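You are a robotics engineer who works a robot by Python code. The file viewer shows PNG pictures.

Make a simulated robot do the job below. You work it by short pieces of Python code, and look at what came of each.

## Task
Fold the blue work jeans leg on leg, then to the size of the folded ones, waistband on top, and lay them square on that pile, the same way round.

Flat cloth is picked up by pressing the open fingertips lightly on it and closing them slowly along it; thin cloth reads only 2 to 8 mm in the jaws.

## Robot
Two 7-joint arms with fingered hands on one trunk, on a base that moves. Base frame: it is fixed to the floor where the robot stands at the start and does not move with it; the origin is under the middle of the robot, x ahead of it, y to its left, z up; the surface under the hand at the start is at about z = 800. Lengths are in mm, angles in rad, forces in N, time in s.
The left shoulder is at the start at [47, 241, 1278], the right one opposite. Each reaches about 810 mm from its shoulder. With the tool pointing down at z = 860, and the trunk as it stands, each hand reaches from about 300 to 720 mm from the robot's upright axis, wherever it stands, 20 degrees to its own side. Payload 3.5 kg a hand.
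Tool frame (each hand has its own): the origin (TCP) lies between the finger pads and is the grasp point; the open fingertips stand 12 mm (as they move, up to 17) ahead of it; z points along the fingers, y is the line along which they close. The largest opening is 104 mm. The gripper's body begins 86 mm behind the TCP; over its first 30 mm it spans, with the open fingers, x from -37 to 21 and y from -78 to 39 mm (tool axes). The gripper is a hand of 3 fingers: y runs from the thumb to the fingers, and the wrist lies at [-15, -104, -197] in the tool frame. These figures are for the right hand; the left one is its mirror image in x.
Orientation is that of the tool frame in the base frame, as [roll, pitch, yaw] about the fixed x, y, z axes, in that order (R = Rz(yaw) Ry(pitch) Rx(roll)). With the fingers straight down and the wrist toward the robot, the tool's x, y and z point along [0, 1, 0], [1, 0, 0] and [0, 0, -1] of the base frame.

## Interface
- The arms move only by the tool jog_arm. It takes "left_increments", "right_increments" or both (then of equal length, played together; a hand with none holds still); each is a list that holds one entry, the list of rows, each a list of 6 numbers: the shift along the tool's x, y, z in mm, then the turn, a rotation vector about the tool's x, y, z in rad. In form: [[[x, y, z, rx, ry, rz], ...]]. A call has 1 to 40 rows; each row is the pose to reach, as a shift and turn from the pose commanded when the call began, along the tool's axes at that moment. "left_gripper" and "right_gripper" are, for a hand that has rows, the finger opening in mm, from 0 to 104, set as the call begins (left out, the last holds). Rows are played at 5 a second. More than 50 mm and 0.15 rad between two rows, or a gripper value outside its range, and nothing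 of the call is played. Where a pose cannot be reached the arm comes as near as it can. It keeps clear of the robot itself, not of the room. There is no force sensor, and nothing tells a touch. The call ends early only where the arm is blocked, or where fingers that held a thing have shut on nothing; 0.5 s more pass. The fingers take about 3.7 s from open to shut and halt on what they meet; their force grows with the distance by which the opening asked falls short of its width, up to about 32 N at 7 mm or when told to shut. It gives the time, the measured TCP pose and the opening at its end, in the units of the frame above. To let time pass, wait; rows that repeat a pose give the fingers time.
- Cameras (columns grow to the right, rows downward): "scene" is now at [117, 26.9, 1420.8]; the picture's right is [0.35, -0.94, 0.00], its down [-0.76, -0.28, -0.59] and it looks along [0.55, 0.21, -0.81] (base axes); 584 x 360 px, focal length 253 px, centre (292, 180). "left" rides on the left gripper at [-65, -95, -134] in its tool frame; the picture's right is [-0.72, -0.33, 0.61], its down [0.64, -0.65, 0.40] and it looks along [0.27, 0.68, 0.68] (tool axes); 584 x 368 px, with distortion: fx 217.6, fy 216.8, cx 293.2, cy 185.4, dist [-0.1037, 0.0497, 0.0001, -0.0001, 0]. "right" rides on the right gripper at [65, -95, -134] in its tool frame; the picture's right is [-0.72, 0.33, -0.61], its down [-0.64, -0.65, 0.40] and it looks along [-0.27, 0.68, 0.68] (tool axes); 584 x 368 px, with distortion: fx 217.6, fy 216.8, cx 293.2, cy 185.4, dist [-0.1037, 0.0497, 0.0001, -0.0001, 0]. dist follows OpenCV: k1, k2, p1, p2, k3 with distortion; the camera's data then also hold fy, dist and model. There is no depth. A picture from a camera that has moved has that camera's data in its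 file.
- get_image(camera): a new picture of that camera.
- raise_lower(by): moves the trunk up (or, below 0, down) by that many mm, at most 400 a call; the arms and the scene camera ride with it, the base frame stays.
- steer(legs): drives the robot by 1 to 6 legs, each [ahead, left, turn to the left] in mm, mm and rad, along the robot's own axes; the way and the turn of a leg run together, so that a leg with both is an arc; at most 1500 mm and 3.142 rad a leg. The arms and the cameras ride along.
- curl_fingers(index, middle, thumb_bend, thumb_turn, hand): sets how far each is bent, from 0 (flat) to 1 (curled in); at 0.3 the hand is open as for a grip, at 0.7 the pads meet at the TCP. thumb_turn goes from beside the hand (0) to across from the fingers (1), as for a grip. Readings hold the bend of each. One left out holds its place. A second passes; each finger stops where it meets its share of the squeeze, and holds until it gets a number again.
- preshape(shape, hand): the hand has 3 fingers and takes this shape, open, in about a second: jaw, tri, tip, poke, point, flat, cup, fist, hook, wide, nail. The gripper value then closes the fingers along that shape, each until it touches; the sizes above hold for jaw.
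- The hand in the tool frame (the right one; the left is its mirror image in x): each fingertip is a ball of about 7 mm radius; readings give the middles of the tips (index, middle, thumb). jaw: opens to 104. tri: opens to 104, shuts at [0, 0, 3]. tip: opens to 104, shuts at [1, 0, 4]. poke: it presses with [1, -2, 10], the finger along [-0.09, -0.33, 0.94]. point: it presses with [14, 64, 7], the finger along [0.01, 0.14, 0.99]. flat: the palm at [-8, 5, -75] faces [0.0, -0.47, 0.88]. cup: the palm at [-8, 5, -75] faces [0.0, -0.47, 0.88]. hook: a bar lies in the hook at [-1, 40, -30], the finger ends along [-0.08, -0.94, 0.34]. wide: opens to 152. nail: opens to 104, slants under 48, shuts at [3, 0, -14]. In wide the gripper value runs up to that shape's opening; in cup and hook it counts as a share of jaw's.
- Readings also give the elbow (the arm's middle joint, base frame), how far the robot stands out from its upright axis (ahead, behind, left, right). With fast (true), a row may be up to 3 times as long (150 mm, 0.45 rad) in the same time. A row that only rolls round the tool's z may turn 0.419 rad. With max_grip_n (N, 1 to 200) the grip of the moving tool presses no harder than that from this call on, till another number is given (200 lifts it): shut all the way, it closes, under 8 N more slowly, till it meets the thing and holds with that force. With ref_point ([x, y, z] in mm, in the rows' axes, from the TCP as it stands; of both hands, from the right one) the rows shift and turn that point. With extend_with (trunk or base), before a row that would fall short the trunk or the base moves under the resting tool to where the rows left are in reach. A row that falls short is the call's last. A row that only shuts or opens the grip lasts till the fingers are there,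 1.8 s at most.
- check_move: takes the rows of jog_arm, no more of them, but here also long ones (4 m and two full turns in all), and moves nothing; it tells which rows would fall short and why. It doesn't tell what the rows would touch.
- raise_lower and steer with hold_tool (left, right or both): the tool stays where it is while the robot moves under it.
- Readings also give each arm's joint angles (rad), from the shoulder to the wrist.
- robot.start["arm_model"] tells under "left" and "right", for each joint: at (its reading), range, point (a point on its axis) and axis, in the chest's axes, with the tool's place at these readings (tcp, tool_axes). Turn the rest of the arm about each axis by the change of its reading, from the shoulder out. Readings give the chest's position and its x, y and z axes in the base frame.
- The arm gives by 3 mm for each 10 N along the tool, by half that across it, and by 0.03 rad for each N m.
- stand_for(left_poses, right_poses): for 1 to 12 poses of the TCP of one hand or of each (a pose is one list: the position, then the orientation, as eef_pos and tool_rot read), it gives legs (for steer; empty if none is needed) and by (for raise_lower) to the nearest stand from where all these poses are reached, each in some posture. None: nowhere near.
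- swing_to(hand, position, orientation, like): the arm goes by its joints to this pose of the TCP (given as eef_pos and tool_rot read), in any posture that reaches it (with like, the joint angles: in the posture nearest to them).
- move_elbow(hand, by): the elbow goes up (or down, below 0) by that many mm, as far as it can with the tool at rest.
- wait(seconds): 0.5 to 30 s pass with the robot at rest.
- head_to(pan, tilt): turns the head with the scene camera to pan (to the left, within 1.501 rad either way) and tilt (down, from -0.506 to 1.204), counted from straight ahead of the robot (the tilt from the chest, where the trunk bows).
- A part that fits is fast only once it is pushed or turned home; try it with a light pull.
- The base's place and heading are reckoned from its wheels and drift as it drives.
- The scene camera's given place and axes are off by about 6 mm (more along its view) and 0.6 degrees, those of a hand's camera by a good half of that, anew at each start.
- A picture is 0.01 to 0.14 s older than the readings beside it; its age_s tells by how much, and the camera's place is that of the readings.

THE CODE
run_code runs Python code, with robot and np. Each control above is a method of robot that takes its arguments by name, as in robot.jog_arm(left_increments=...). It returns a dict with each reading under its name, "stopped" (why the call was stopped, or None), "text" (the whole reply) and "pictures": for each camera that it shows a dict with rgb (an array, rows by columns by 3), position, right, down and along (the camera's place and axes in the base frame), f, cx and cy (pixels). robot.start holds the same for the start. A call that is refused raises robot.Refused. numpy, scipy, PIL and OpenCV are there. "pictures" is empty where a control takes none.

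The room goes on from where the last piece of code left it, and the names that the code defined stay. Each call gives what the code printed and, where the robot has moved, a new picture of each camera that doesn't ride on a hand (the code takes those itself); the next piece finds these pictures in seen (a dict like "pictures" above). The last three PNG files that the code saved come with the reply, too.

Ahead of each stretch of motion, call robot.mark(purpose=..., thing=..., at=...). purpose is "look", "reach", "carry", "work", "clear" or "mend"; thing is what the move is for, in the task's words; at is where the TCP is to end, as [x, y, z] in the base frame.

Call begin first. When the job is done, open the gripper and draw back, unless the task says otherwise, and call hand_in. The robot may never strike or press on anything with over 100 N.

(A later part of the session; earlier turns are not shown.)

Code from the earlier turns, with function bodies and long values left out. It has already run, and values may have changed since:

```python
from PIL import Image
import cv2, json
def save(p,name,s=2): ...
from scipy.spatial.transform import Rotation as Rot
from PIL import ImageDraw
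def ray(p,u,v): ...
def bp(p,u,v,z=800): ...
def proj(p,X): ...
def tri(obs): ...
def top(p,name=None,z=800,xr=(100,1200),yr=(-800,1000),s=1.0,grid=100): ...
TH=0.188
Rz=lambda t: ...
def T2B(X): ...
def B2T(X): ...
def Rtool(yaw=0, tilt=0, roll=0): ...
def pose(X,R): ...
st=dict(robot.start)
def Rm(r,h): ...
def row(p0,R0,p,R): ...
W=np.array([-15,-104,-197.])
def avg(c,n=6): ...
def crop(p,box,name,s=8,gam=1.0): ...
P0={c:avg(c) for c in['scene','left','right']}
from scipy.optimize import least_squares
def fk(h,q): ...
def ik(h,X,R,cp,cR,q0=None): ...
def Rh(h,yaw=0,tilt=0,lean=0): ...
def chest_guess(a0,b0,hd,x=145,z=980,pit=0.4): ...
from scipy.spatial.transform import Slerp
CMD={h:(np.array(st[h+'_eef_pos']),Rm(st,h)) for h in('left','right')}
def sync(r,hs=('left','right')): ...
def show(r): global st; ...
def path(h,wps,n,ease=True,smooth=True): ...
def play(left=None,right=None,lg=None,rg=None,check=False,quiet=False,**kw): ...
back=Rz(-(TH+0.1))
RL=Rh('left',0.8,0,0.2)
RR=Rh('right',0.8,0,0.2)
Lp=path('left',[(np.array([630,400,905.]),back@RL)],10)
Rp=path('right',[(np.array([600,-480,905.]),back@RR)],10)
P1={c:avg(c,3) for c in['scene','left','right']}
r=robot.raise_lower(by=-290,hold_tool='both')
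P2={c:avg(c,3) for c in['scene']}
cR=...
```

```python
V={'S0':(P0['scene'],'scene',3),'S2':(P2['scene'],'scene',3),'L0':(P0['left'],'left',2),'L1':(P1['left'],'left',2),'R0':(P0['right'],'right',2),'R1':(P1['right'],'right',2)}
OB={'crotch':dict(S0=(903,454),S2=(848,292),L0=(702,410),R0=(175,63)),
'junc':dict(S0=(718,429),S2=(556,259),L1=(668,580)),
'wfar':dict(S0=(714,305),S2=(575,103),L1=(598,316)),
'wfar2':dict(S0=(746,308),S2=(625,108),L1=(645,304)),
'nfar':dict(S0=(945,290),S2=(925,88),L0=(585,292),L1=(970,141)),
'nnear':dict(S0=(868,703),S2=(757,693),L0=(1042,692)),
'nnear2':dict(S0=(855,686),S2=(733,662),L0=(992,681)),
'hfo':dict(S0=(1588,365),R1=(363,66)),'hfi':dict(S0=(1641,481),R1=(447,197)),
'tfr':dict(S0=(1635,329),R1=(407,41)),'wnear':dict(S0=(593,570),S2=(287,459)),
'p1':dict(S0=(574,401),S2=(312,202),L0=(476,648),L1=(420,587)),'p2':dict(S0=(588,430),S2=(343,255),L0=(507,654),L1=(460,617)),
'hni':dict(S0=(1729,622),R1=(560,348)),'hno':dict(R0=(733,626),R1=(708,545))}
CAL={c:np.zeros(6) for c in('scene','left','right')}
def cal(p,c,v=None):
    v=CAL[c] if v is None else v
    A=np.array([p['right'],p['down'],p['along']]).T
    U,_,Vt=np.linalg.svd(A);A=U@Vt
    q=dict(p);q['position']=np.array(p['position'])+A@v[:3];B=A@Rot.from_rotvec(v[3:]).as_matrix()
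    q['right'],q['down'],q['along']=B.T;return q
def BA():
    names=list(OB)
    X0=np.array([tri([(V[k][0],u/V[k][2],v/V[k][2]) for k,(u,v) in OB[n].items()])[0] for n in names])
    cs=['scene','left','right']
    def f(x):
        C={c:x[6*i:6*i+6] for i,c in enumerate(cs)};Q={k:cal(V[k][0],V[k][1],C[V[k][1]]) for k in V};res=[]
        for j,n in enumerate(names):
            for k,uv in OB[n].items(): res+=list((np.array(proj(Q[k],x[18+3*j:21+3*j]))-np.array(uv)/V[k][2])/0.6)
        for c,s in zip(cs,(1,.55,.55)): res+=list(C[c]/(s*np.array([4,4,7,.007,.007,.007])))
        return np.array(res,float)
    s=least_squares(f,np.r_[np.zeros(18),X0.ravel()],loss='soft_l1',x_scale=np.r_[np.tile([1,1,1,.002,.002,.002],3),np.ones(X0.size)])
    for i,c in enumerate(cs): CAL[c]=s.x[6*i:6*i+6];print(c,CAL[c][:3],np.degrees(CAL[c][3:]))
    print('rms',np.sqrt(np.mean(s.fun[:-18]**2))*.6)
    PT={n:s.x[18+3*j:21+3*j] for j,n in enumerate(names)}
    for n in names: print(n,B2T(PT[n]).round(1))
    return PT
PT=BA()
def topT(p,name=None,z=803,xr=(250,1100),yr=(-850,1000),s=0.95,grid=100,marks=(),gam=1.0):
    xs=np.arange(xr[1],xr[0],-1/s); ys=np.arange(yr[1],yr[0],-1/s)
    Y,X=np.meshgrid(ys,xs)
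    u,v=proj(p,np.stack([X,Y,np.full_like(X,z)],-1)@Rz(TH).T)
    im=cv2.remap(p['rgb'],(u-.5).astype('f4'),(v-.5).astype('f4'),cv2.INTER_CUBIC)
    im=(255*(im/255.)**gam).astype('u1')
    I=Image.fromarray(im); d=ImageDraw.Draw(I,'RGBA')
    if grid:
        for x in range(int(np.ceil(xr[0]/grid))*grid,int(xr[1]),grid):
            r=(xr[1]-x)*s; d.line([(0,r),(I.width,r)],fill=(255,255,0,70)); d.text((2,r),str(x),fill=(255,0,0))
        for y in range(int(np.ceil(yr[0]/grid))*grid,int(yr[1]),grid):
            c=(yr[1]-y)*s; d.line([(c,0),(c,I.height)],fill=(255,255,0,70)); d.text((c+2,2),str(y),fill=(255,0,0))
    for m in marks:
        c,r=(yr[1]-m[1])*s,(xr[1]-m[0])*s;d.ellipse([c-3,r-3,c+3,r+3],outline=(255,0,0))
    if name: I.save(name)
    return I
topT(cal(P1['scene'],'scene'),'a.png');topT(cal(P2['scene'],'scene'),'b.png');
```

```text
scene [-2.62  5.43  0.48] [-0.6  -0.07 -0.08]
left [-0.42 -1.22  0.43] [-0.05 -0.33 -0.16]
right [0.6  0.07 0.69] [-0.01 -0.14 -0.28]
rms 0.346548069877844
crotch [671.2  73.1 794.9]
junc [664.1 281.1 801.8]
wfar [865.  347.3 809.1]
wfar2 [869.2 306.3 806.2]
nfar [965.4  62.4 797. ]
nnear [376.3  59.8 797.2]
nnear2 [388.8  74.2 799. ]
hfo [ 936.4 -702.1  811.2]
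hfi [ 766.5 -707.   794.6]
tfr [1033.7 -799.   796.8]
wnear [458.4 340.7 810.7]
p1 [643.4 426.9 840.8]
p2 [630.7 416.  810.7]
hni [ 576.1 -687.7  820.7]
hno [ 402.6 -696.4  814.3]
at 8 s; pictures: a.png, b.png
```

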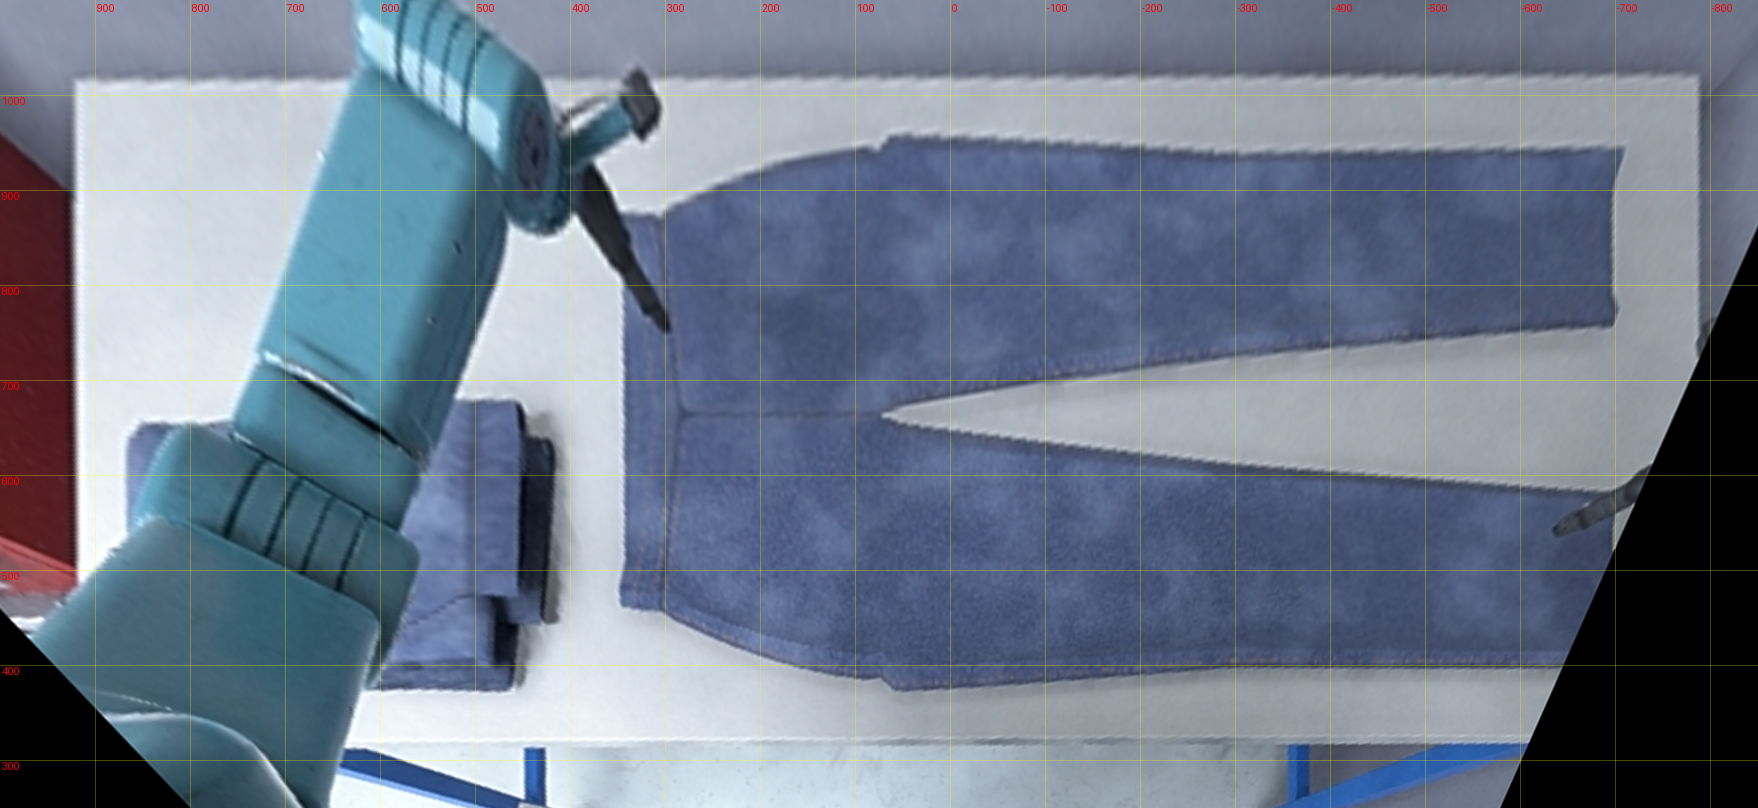

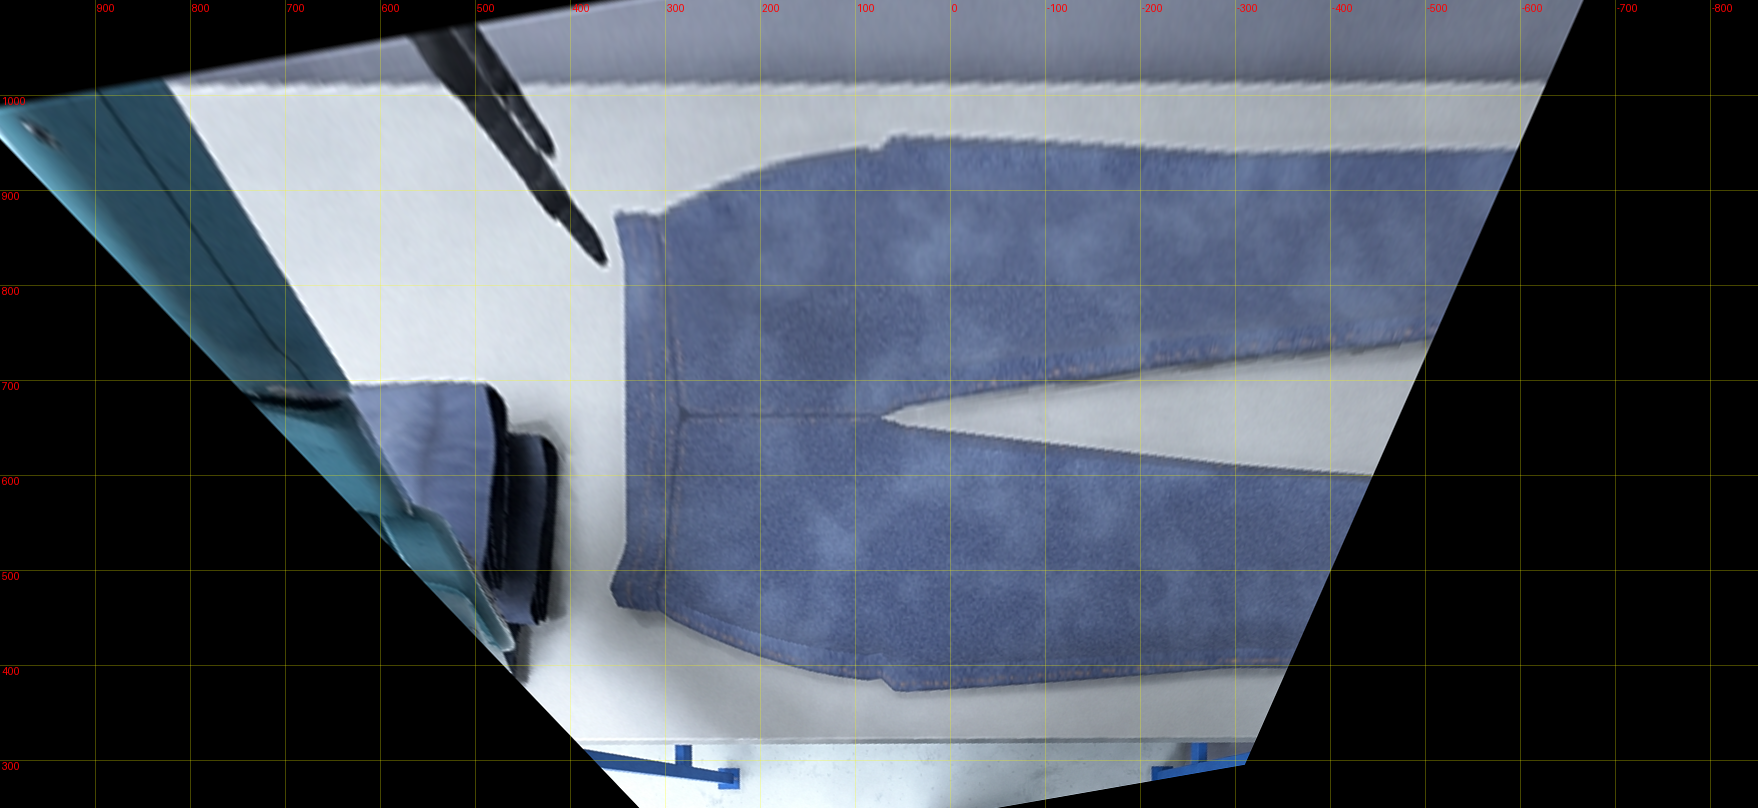

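```python
def goto(a,b,hd,hold=None):
    x,y,t=st['robot x, y, heading'];X=T2B([a,b,0])[:2];dth=TH+hd-t
    d=(Rz(-t)[:2,:2]@(X-[x,y]))
    if abs(dth)>1e-4: d=Rz(-dth/2)[:2,:2]@d*(dth/2)/np.sin(dth/2)
    kw={} if hold is None else dict(hold_tool=hold)
    r=robot.steer(legs=[[float(d[0]),float(d[1]),float(dth)]],**kw)
    if r['stopped']: print(r['text'])
    show(r);sync(r,[h for h in('left','right') if hold not in(h,'both')]);return r
r=goto(105,-228,0.1)
RL=Rh('left',0.7,0,0.22);RR=Rh('right',0.7,0,0.22)
for z in (840,810):
    play([(T2B([873,270,z]),RL)],[(T2B([928,-670,z]),RR)],check=True)
```

```text
time_s: 13.7
left_eef_pos: [632.2, 366.1, 905.1]
left_tool_rot: [3.138, 0.197, 2.521]
left_width: 65.6
left_shape: jaw
left_bend: [0.45, 0.45, 0.45, 0.99]
left_fingertips: [[-6.4, 39.5, 4.0], [10.6, 38.8, 3.8], [0.0, -39.7, 2.6]]
left_joint angles: [1.415, 0.902, -0.412, 1.799, 0.738, -1.895, 1.049]
left_elbow: [325.0, 359.1, 907.0]
right_eef_pos: [824.2, -493.4, 905.0]
right_tool_rot: [3.14, -0.195, 0.925]
right_width: 66.0
right_shape: jaw
right_bend: [0.45, 0.45, 0.44, 1.0]
right_fingertips: [[6.4, 38.9, 3.8], [-10.7, 39.9, 3.6], [1.1, -40.1, 4.1]]
right_joint angles: [1.264, 0.934, -0.15, 1.784, 0.6, -1.976, 0.981]
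right_elbow: [543.0, -567.0, 890.0]
trunk travel left (down, up): [-84.0, 670.0]
robot x, y, heading: [121.9, -175.8, 0.252]
stands out: [680.0, 240.0, 550.0, 550.0]
chest position: [248.7, -147.2, 989.8]
chest axes: [[0.9027, 0.235, -0.3604], [-0.252, 0.9677, 0.0], [0.3488, 0.0908, 0.9328]]
head pan, tilt: [0.36, 0.942]
stopped in leg 1: the robot was blocked (the scanner: something stands in the base's way); the commanded pose is now the measured one
t 13.7 stopped stopped in leg 1: the robot was blocked (the scanner: something stands in the base's way); the commanded pose is now the measured one
  left T [689.5 241.5 905.1] d_cmd [ -4.  -33.4  -1. ] rot err 0.255 w 65.6 elbowT [386. 292. 907.] q [1.415, 0.902, -0.412, 1.799, 0.738, -1.895, 1.049]
  right T [ 717.5 -638.7  905. ] d_cmd [218.4 -55.1  -0.6] rot err 0.254 w 66.0 elbowT [ 427. -658.  890.] q [1.264, 0.934, -0.15, 1.784, 0.6, -1.976, 0.981]
  baseT [  86.9  -195.48] hd 0.064 trunk [-84.0, 670.0] chestT [ 216.81 -191.09  989.8 ] pitch 0.369 out [680.0, 240.0, 550.0, 550.0]
right hand would fall short: row 1 (row 1: the arm is stretched; short by 21.0 mm and 0.017 rad; no clear posture reaches the last pose from here; it does with the base 100.0 mm ahead and 0.0 to the left; it does with the tool turned by [0.14, -0.489, -0.087] rad about the base axes; with extend_with the robot looks for a place from which the rows are in reach)
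left fingertips at the last pose, as now bent (base frame): [[837.0, 455.0, 837.0], [824.0, 465.0, 834.0], [782.0, 397.0, 837.0]]
right fingertips at the last pose, as now bent (base frame): [[1074.0, -498.0, 837.0], [1066.0, -512.0, 834.0], [1002.0, -465.0, 837.0]]
right hand would fall short: row 1 (row 1: the arm is stretched; short by 20.0 mm and 0.017 rad; the last pose is in reach with the trunk moved by -50.0 mm; with extend_with the robot looks for a place from which the rows are in reach)
left fingertips at the last pose, as now bent (base frame): [[837.0, 455.0, 807.0], [824.0, 465.0, 804.0], [782.0, 397.0, 807.0]]
right fingertips at the last pose, as now bent (base frame): [[1074.0, -498.0, 807.0], [1066.0, -512.0, 804.0], [1002.0, -464.0, 807.0]]
at 14 s; pictures: scene
```

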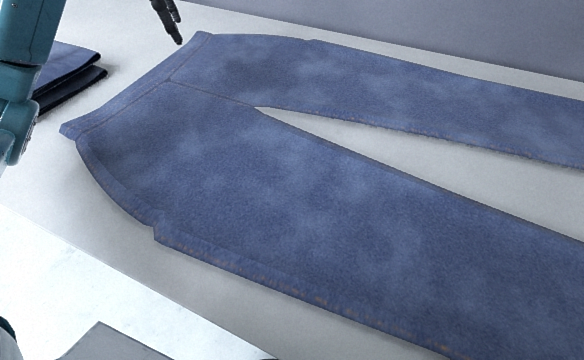

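```python
P3={c:avg(c,3) for c in['scene','left','right']}
mk=[B2T(PT[n]) for n in PT]
topT(cal(P3['scene'],'scene'),'a.png',z=800,marks=mk)
topT(cal(P3['right'],'right'),'b.png',z=803,xr=(650,1100),yr=(-850,-350),s=2.5,marks=mk,grid=50)
topT(cal(P3['left'],'left'),'c.png',z=803,xr=(600,1050),yr=(-50,450),s=2.5,marks=mk,grid=50)
def dreach(h,X,R,dx=0,dz=0):
    cp=np.array(st['chest position']);cR=np.array(st['chest axes']).T
    w=T2B(X)+R@(W*[1 if h=='right' else -1,1,1]);sh=cp+cR@np.array([20,240.5*(1 if h=='left' else -1),0])+T2B([dx,0,dz])
    return np.linalg.norm(w-sh)
for yaw in(.6,.8,1.0):
  for lean in(.22,.3,.38):
    print(yaw,lean,[round(dreach(h,X,Rh(h,yaw,t,lean))) for t in(0,.06) for h,X in(('left',[873,270,808]),('right',[925,-662,808]))])
```

```text
0.6 0.22 [575, 598, 564, 587]
0.6 0.3 [571, 595, 561, 584]
0.6 0.38 [569, 592, 558, 582]
0.8 0.22 [571, 594, 561, 584]
0.8 0.3 [564, 587, 554, 577]
0.8 0.38 [558, 581, 549, 572]
1.0 0.22 [573, 596, 564, 587]
1.0 0.3 [563, 586, 555, 578]
1.0 0.38 [554, 577, 546, 569]
at 14 s; pictures: a.png, b.png, c.png
```

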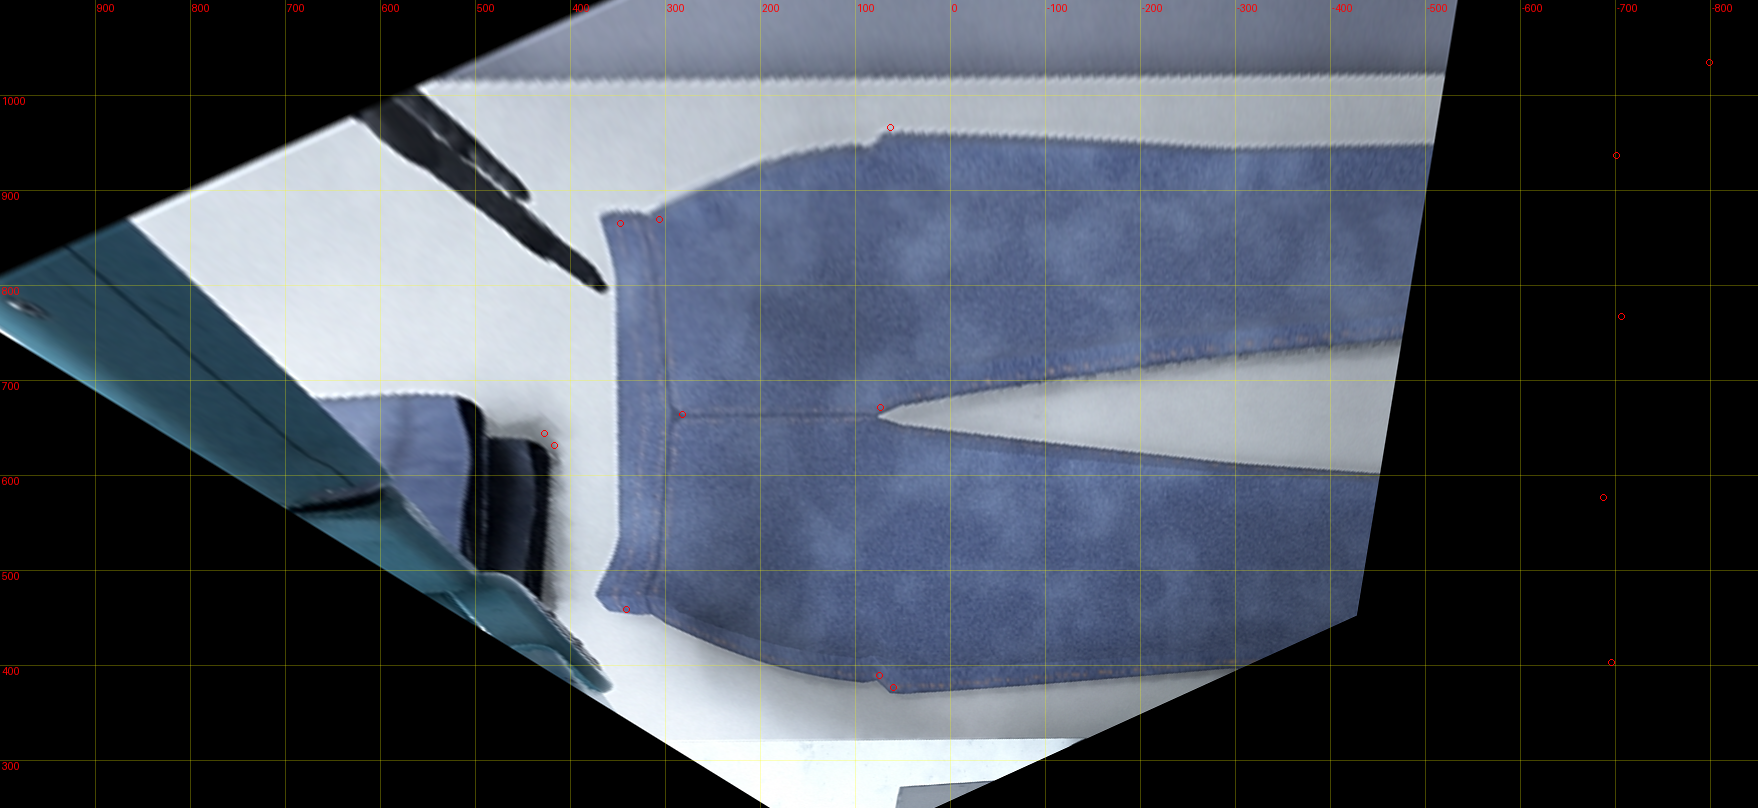

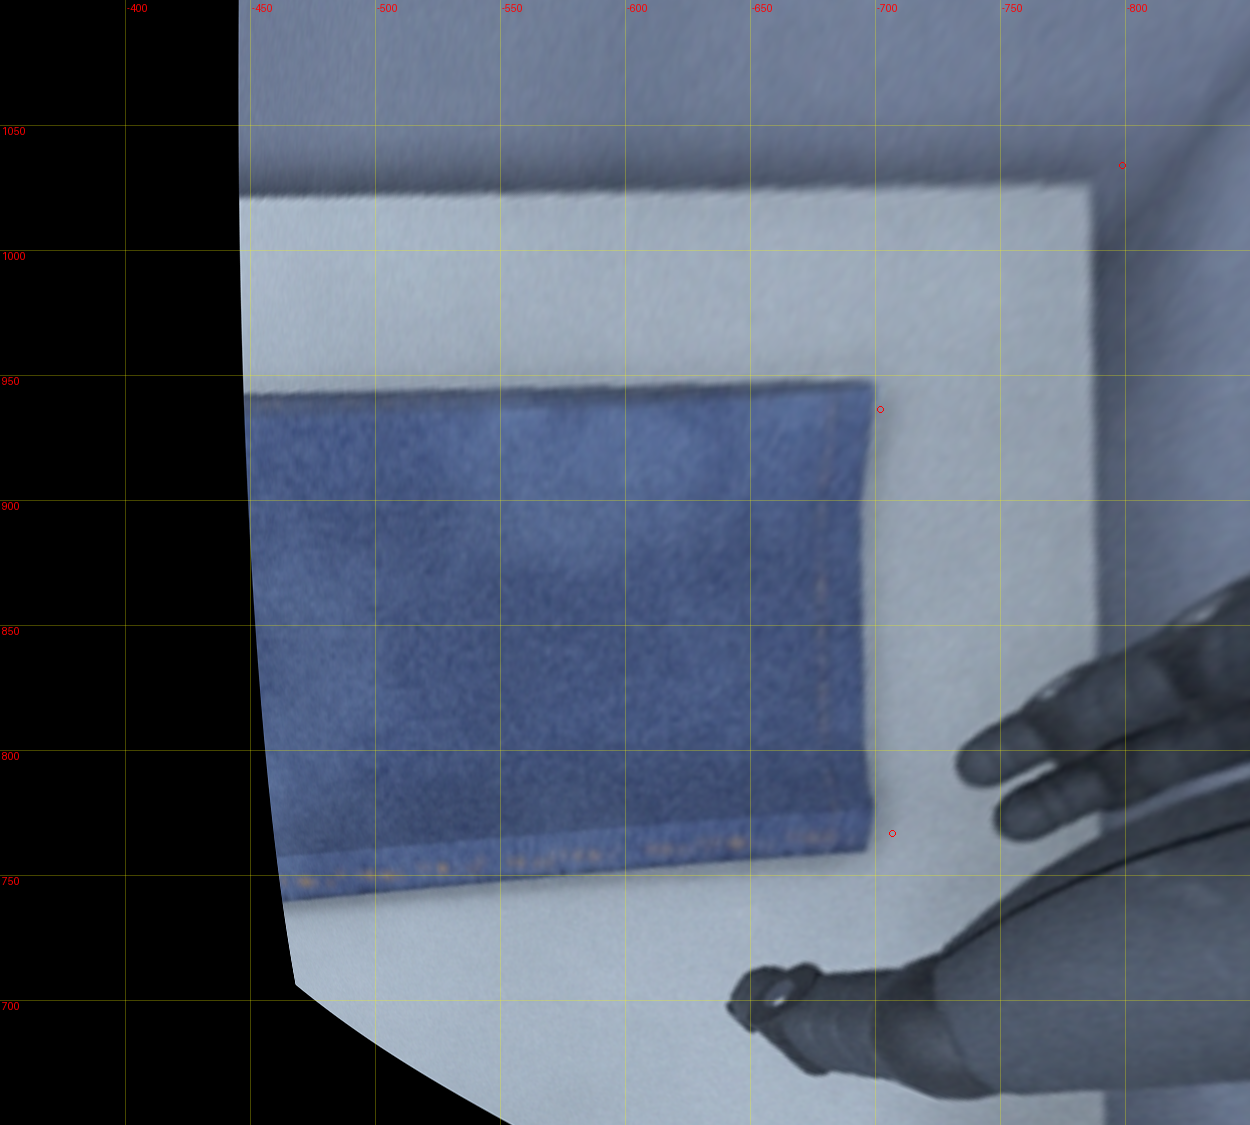

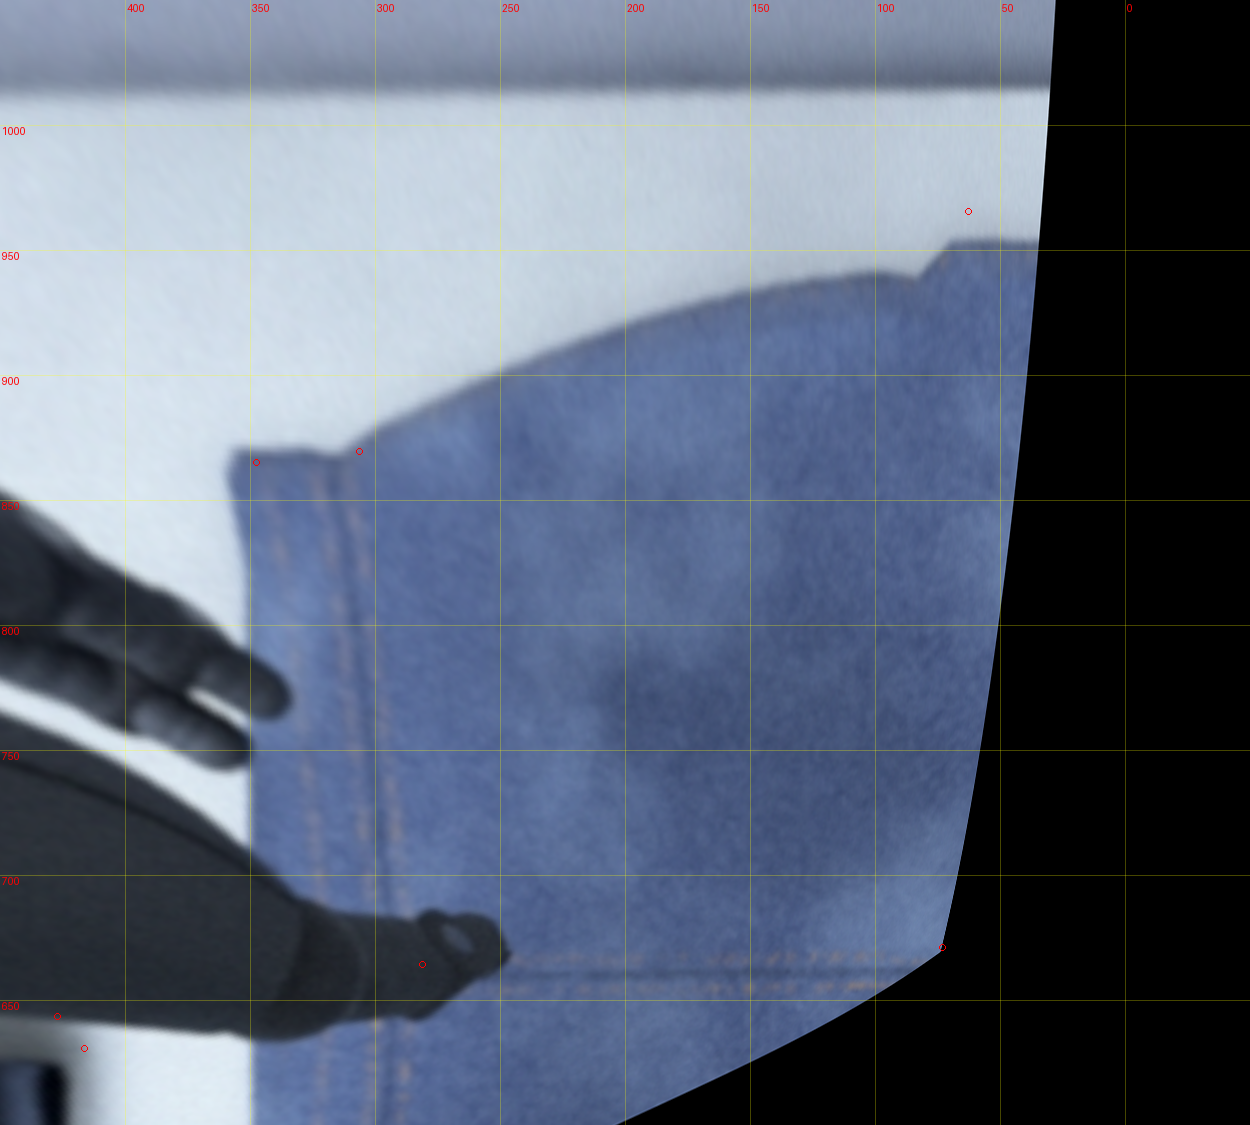

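```python
RL=Rh('left',0.75,0,0.22);RR=Rh('right',0.8,0,0.29)
Lp=path('left',[(T2B([868,269,882]),RL)],8);Rp=path('right',[(T2B([906,-640,882]),RR)],8)
c=play(Lp,Rp,check=True)
if 'every row' in c['text']:
    robot.mark(purpose='reach',thing='far leg of the blue work jeans',at=[float(v) for v in T2B([931,-648,808])])
    r=play(Lp,Rp)
    P4={c:avg(c,3) for c in['left','right']}
    if min(r['left_elbow'][2],r['right_elbow'][2])>925:
        r=robot.raise_lower(by=-45);show(r);sync(r)
        P5={c:avg(c,3) for c in['left','right']}
        play([(T2B([871,272,806]),RL)],[(T2B([931,-648,806]),RR)],check=True)
        save(P5['left'],'a.png');save(P5['right'],'b.png')
```

```text
every row is in reach
left fingertips at the last pose, as now bent (base frame): [[831.0, 454.0, 880.0], [817.0, 464.0, 876.0], [779.0, 394.0, 879.0]]
right fingertips at the last pose, as now bent (base frame): [[1046.0, -476.0, 880.0], [1036.0, -489.0, 875.0], [977.0, -436.0, 879.0]]
t 15.8 stopped None
  left T [868.1 268.9 882.5] d_cmd [ 0.1 -0.1  0.5] rot err 0.005 w 65.6 elbowT [492. 182. 986.] q [1.868, 0.44, -0.609, 0.574, 0.497, -1.312, 0.656]
  right T [ 906.2 -639.7  882.2] d_cmd [0.2 0.3 0.2] rot err 0.001 w 66.0 elbowT [ 526. -559.  972.] q [1.803, 0.55, -0.454, 0.639, 0.393, -1.328, 0.726]
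  baseT [  86.8  -195.47] hd 0.064 trunk [-84.0, 670.0] chestT [ 216.71 -191.07  989.9 ] pitch 0.368 out [860.0, 240.0, 480.0, 560.0]
t 16.0 stopped the arm was blocked (the scanner: something stands in the trunk's way); the commanded pose is now the measured one
  left T [868.3 269.1 882.4] d_cmd [0.3 0.1 0.4] rot err 0.003 w 65.6 elbowT [492. 182. 986.] q [1.866, 0.442, -0.609, 0.578, 0.497, -1.312, 0.658]
  right T [ 906.4 -639.8  882.3] d_cmd [0.4 0.2 0.3] rot err 0.002 w 66.0 elbowT [ 525. -559.  972.] q [1.801, 0.552, -0.454, 0.642, 0.393, -1.328, 0.728]
  baseT [  86.9  -195.48] hd 0.064 trunk [-84.0, 670.0] chestT [ 216.83 -190.99  989.9 ] pitch 0.369 out [860.0, 240.0, 480.0, 560.0]
right hand would fall short: row 1 (row 1: the arm is stretched; short by 11.0 mm and 0.0 rad; the last pose is in reach with the trunk moved by -50.0 mm; with extend_with the robot looks for a place from which the rows are in reach)
left fingertips at the last pose, as now bent (base frame): [[833.0, 458.0, 803.0], [819.0, 467.0, 799.0], [781.0, 397.0, 803.0]]
right fingertips at the last pose, as now bent (base frame): [[1071.0, -479.0, 804.0], [1062.0, -493.0, 799.0], [1003.0, -439.0, 803.0]]
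at 16 s; pictures: scene, a.png, b.png
```

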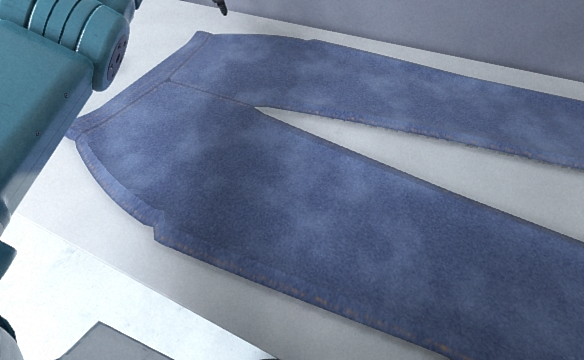

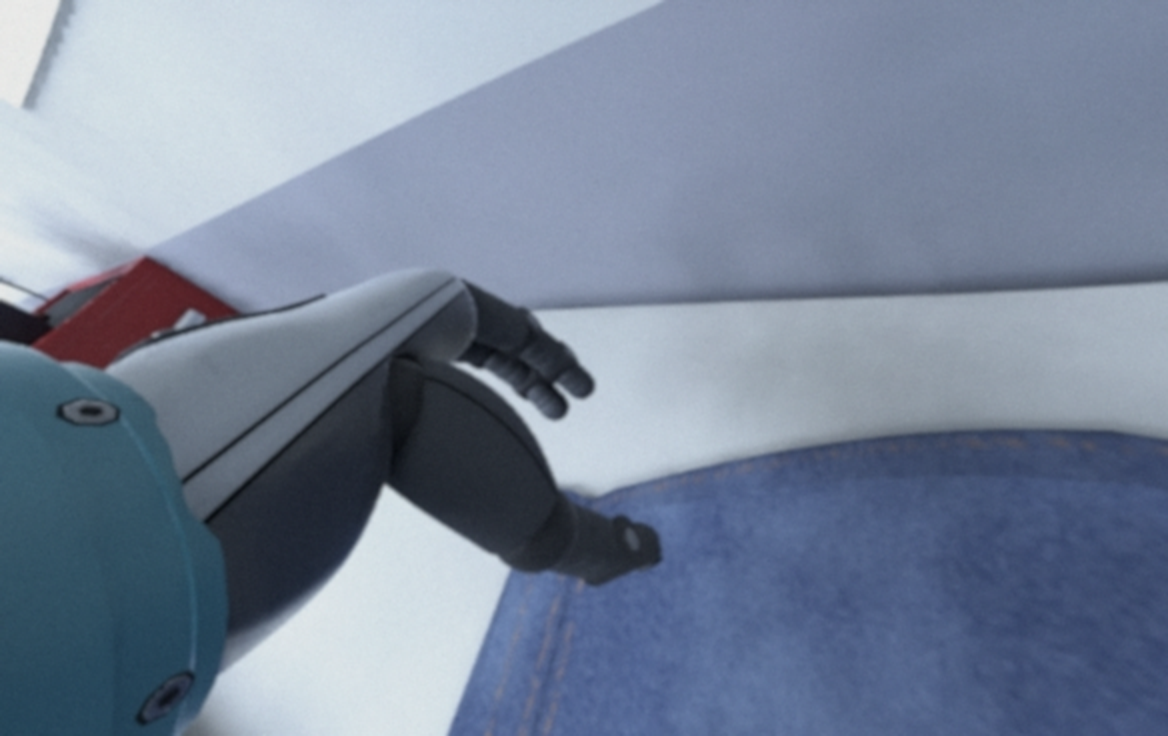

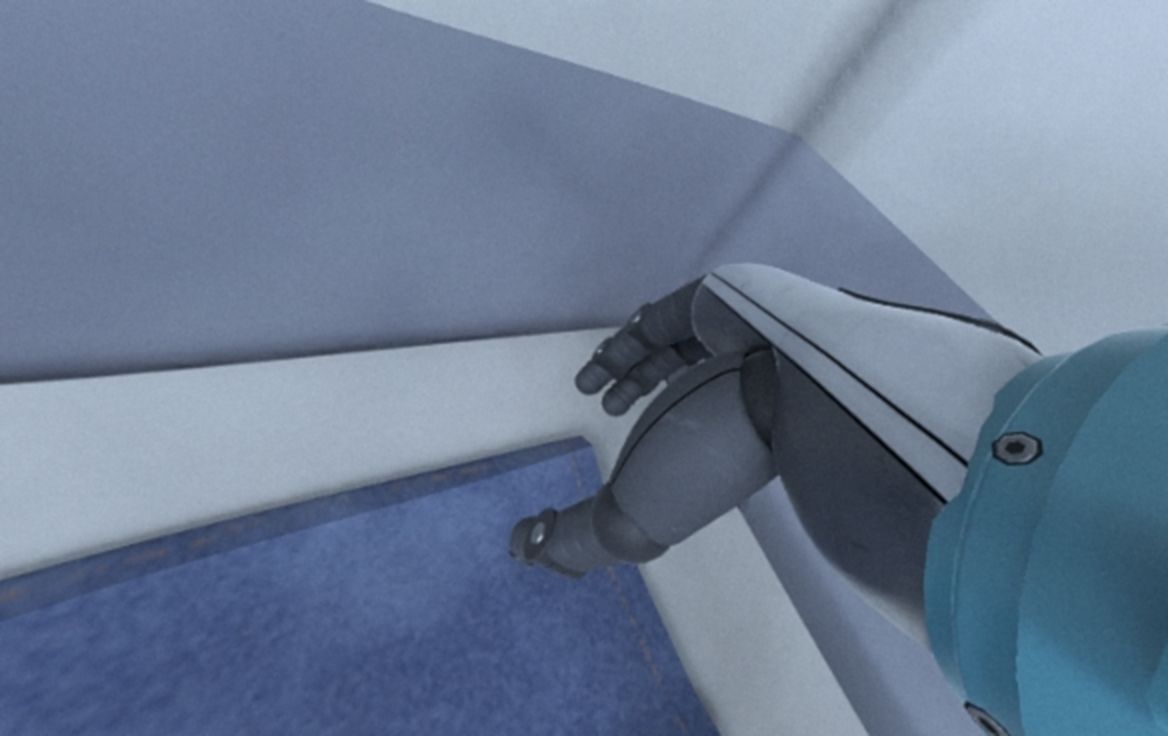

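```python
def warpT(p,z,xr,yr,s=1.0):
    xs=np.arange(xr[1],xr[0],-1/s); ys=np.arange(yr[1],yr[0],-1/s);Y,X=np.meshgrid(ys,xs)
    u,v=proj(p,np.stack([X,Y,np.full_like(X,z)],-1)@Rz(TH).T)
    return cv2.remap(p['rgb'].astype('f4'),(u-.5).astype('f4'),(v-.5).astype('f4'),cv2.INTER_LINEAR)
def sweep(p,q,xr,yr,zs):
    out=[]
    for z in zs:
        A=[warpT(k,z,xr,yr).mean(2) for k in(p,q)]
        A=[cv2.GaussianBlur(a,(0,0),2)-cv2.GaussianBlur(a,(0,0),12) for a in A]
        out.append(np.corrcoef(A[0].ravel(),A[1].ravel())[0,1])
    i=int(np.argmax(out));return zs[i],round(out[i],2)
zs=np.arange(785,825,.5)
print('R',[sweep(cal(P3['right'],'right'),cal(P4['right'],'right'),xr,yr,zs) for xr,yr in(((830,900),(-640,-520)),((850,920),(-600,-500)),((1000,1040),(-650,-500)),((925,965),(-650,-500)))])
print('L',[sweep(cal(P3['left'],'left'),cal(P4['left'],'left'),xr,yr,zs) for xr,yr in(((810,880),(130,230)),((790,850),(200,270)),((990,1040),(100,250)),((885,945),(150,250)))])
print('hem corner',B2T(tri([(cal(P4['right'],'right'),584/2,436/2),(cal(P3['right'],'right'),*np.array(proj(cal(P3['right'],'right'),T2B([947,-699,803]))))])[0]))
topT(cal(P4['right'],'right'),'b.png',z=803,xr=(750,1050),yr=(-780,-480),s=3,grid=50)
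topT(cal(P4['left'],'left'),'c.png',z=803,xr=(720,1020),yr=(100,400),s=3,grid=50)
for yaw,t,lean,X in((.85,.05,.34,[926,-643,806]),(.85,.03,.36,[926,-643,806]),(.9,.04,.36,[928,-645,806])):
    print(dreach('right',X,Rh('right',yaw,t,lean)));play(None,[(T2B(X),Rh('right',yaw,t,lean))],check=True)
```

```text
R [(np.float64(803.0), np.float64(0.2)), (np.float64(800.5), np.float64(0.19)), (np.float64(798.5), np.float64(0.99)), (np.float64(804.0), np.float64(0.97))]
L [(np.float64(800.5), np.float64(0.52)), (np.float64(801.0), np.float64(0.36)), (np.float64(797.5), np.float64(0.96)), (np.float64(802.0), np.float64(0.98))]
hem corner [ 941.75 -695.3   807.48]
569.6280503163517
every row is in reach
right fingertips at the last pose, as now bent (base frame): [[1065.0, -477.0, 806.0], [1055.0, -490.0, 800.0], [999.0, -433.0, 801.0]]
570.9334990955643
every row is in reach
right fingertips at the last pose, as now bent (base frame): [[1065.0, -477.0, 805.0], [1055.0, -490.0, 799.0], [999.0, -433.0, 802.0]]
571.2891728129947
every row is in reach
right fingertips at the last pose, as now bent (base frame): [[1066.0, -481.0, 806.0], [1056.0, -493.0, 800.0], [1002.0, -434.0, 801.0]]
at 16 s; pictures: scene, b.png, c.png
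```

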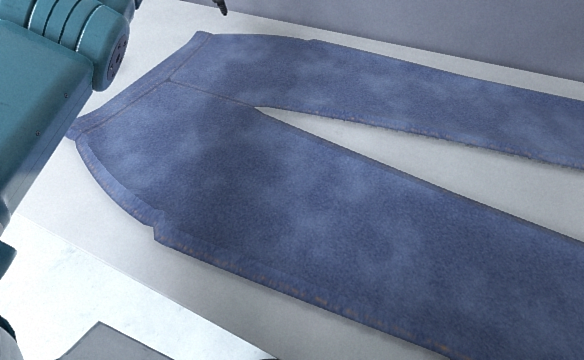

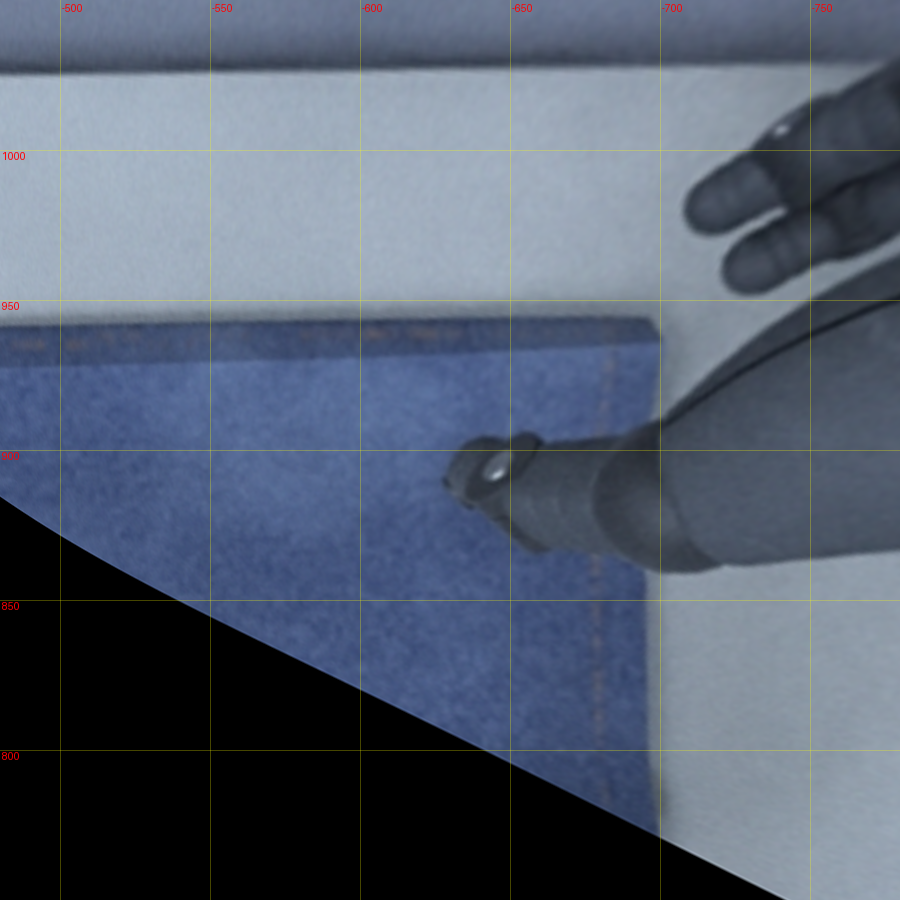

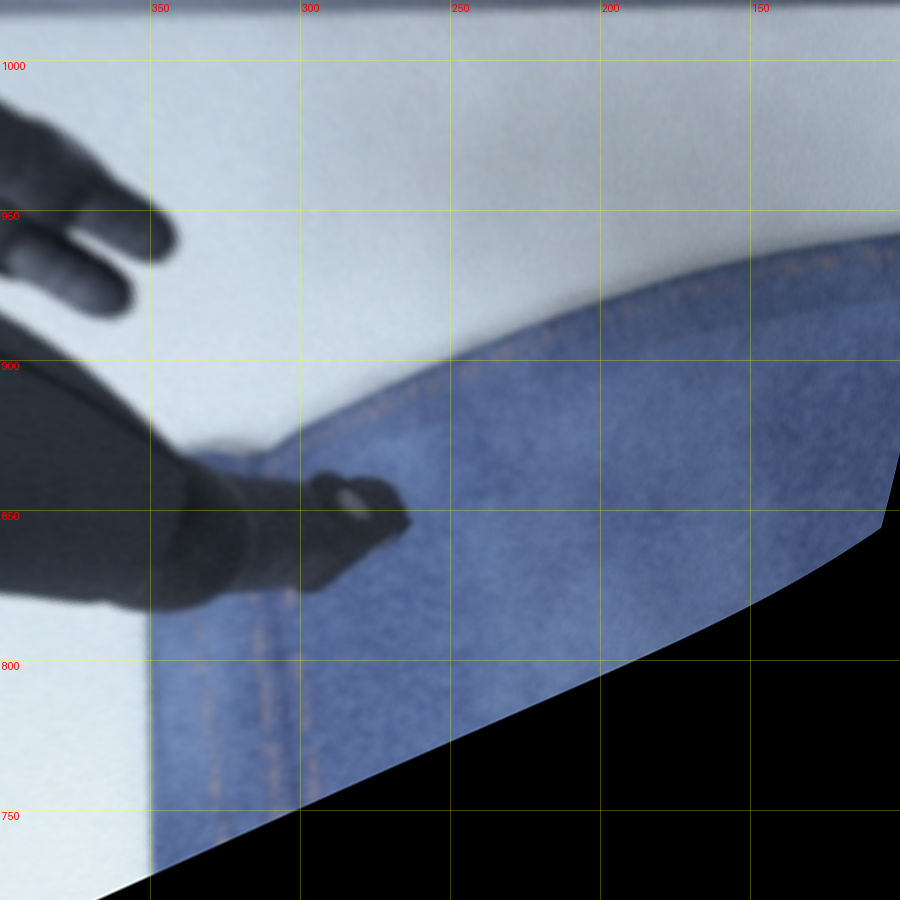

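```python
RR=Rh('right',0.85,0.03,0.35)
GL=np.array([870,271,0.]);GR=np.array([926,-646,0.])
zv=lambda z:np.array([0,0,z])
Lp=path('left',[(T2B(GL+zv(845)),RL),(T2B(GL+zv(812)),RL)],8);Rp=path('right',[(T2B(GR+zv(845)+[-3,0,0]),RR),(T2B(GR+zv(814)),RR)],8)
c=play(Lp,Rp,check=True)
if 'every row' in c['text']:
    r=play(Lp,Rp);print(r['left_fingertips'],r['right_fingertips'],r['left_bend'],r['right_bend'])
    for c in('left','right'): save(avg(c,3),c+'.png')
```

```text
every row is in reach
left fingertips at the last pose, as now bent (base frame): [[832.0, 456.0, 809.0], [819.0, 466.0, 805.0], [781.0, 396.0, 809.0]]
right fingertips at the last pose, as now bent (base frame): [[1065.0, -480.0, 813.0], [1055.0, -493.0, 807.0], [999.0, -436.0, 810.0]]
t 18.1 stopped None
  left T [869.5 270.9 814.1] d_cmd [-0.5 -0.1  2.1] rot err 0.008 w 65.6 elbowT [485. 190. 942.] q [1.703, 0.466, -0.592, 0.656, 0.483, -1.227, 0.716]
  right T [ 925.  -645.8  815.1] d_cmd [-1.   0.2  1.1] rot err 0.002 w 62.7 elbowT [ 523. -556.  939.] q [1.676, 0.534, -0.426, 0.59, 0.368, -1.124, 0.815]
  baseT [  86.9  -195.48] hd 0.064 trunk [-84.0, 670.0] chestT [ 216.28 -191.19  990.1 ] pitch 0.368 out [860.0, 240.0, 480.0, 570.0]
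[[-6.4, 39.5, 4.0], [10.6, 38.8, 3.8], [0.0, -39.7, 2.6]] [[7.3, 38.5, 4.1], [-10.7, 39.9, 3.6], [0.7, -37.1, 2.8]] [0.45, 0.46, 0.44, 0.99] [0.46, 0.45, 0.46, 0.99]
at 18 s; pictures: scene, left.png, right.png
```

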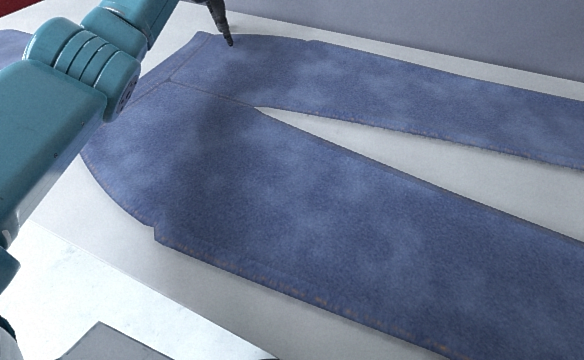

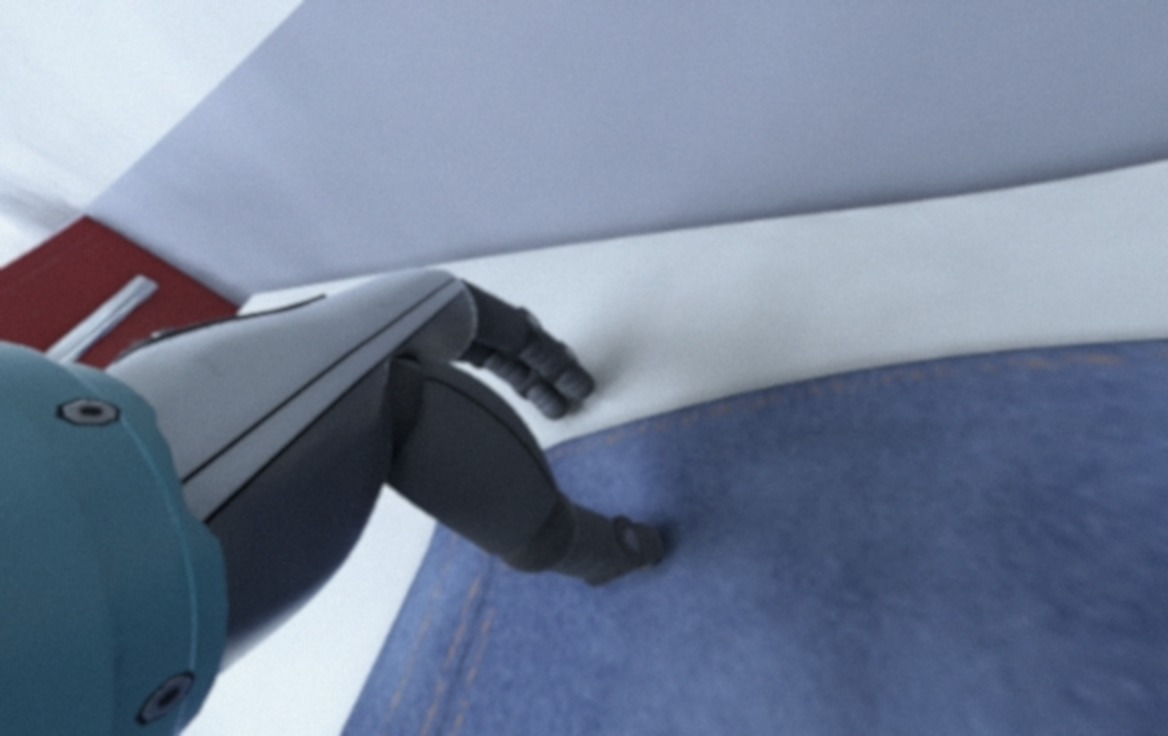

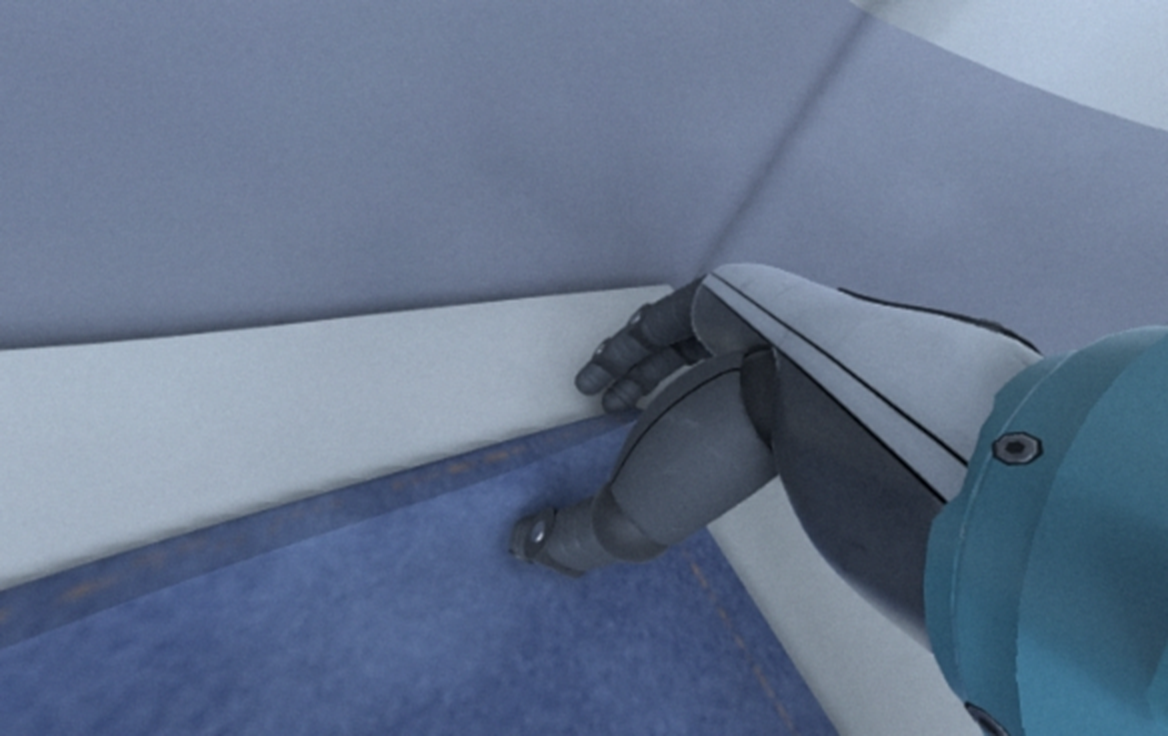

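```python
def pinch_rows(h,w0,share=1.0,dz=0.0,extra=2,n=None):
    p,R=CMD[h];y=R[:,1].copy();y[2]=0;y/=np.linalg.norm(y)
    m=int(np.ceil(w0/28*5)) if n is None else n
    return [(p-y*share*(w0/2-2)*min(1,(i+1)/m)+zv(dz*min(1,(i+1)/m)),R) for i in range(m+extra)]
robot.mark(purpose='work',thing='far leg of the blue work jeans',at=[float(v) for v in T2B([905,-622,814])])
r=play(pinch_rows('left',64,0.9,-0.5),pinch_rows('right',64,0.9,-1.5),lg=0,rg=0)
print(r['left_fingertips'],r['right_fingertips'],r['left_bend'],r['right_bend'])
for c in('left','right'): save(avg(c,3),c+'.png')
```

```text
t 21.5 stopped None
  left T [850.1 253.3 814.4] d_cmd [-0.1  0.7  2.9] rot err 0.008 w 0.0 elbowT [469. 207. 914.] q [1.59, 0.532, -0.576, 0.937, 0.482, -1.356, 0.817]
  right T [ 907.1 -626.7  814.3] d_cmd [-1.1 -1.   1.8] rot err 0.004 w 4.8 elbowT [ 508. -570.  906.] q [1.536, 0.586, -0.407, 0.885, 0.37, -1.265, 0.916]
  baseT [  86.9  -195.48] hd 0.064 trunk [-84.0, 670.0] chestT [ 215.98 -191.13  990.1 ] pitch 0.368 out [820.0, 240.0, 460.0, 540.0]
[[-6.3, 3.8, 4.4], [10.3, 2.9, 3.7], [-1.1, -12.2, 3.9]] [[7.4, 8.3, 3.1], [-10.0, 7.7, 3.6], [2.1, 1.5, -2.0]] [0.69, 0.71, 0.7, 1.0] [0.7, 0.7, 0.71, 1.0]
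at 22 s; pictures: scene, left.png, right.png
```

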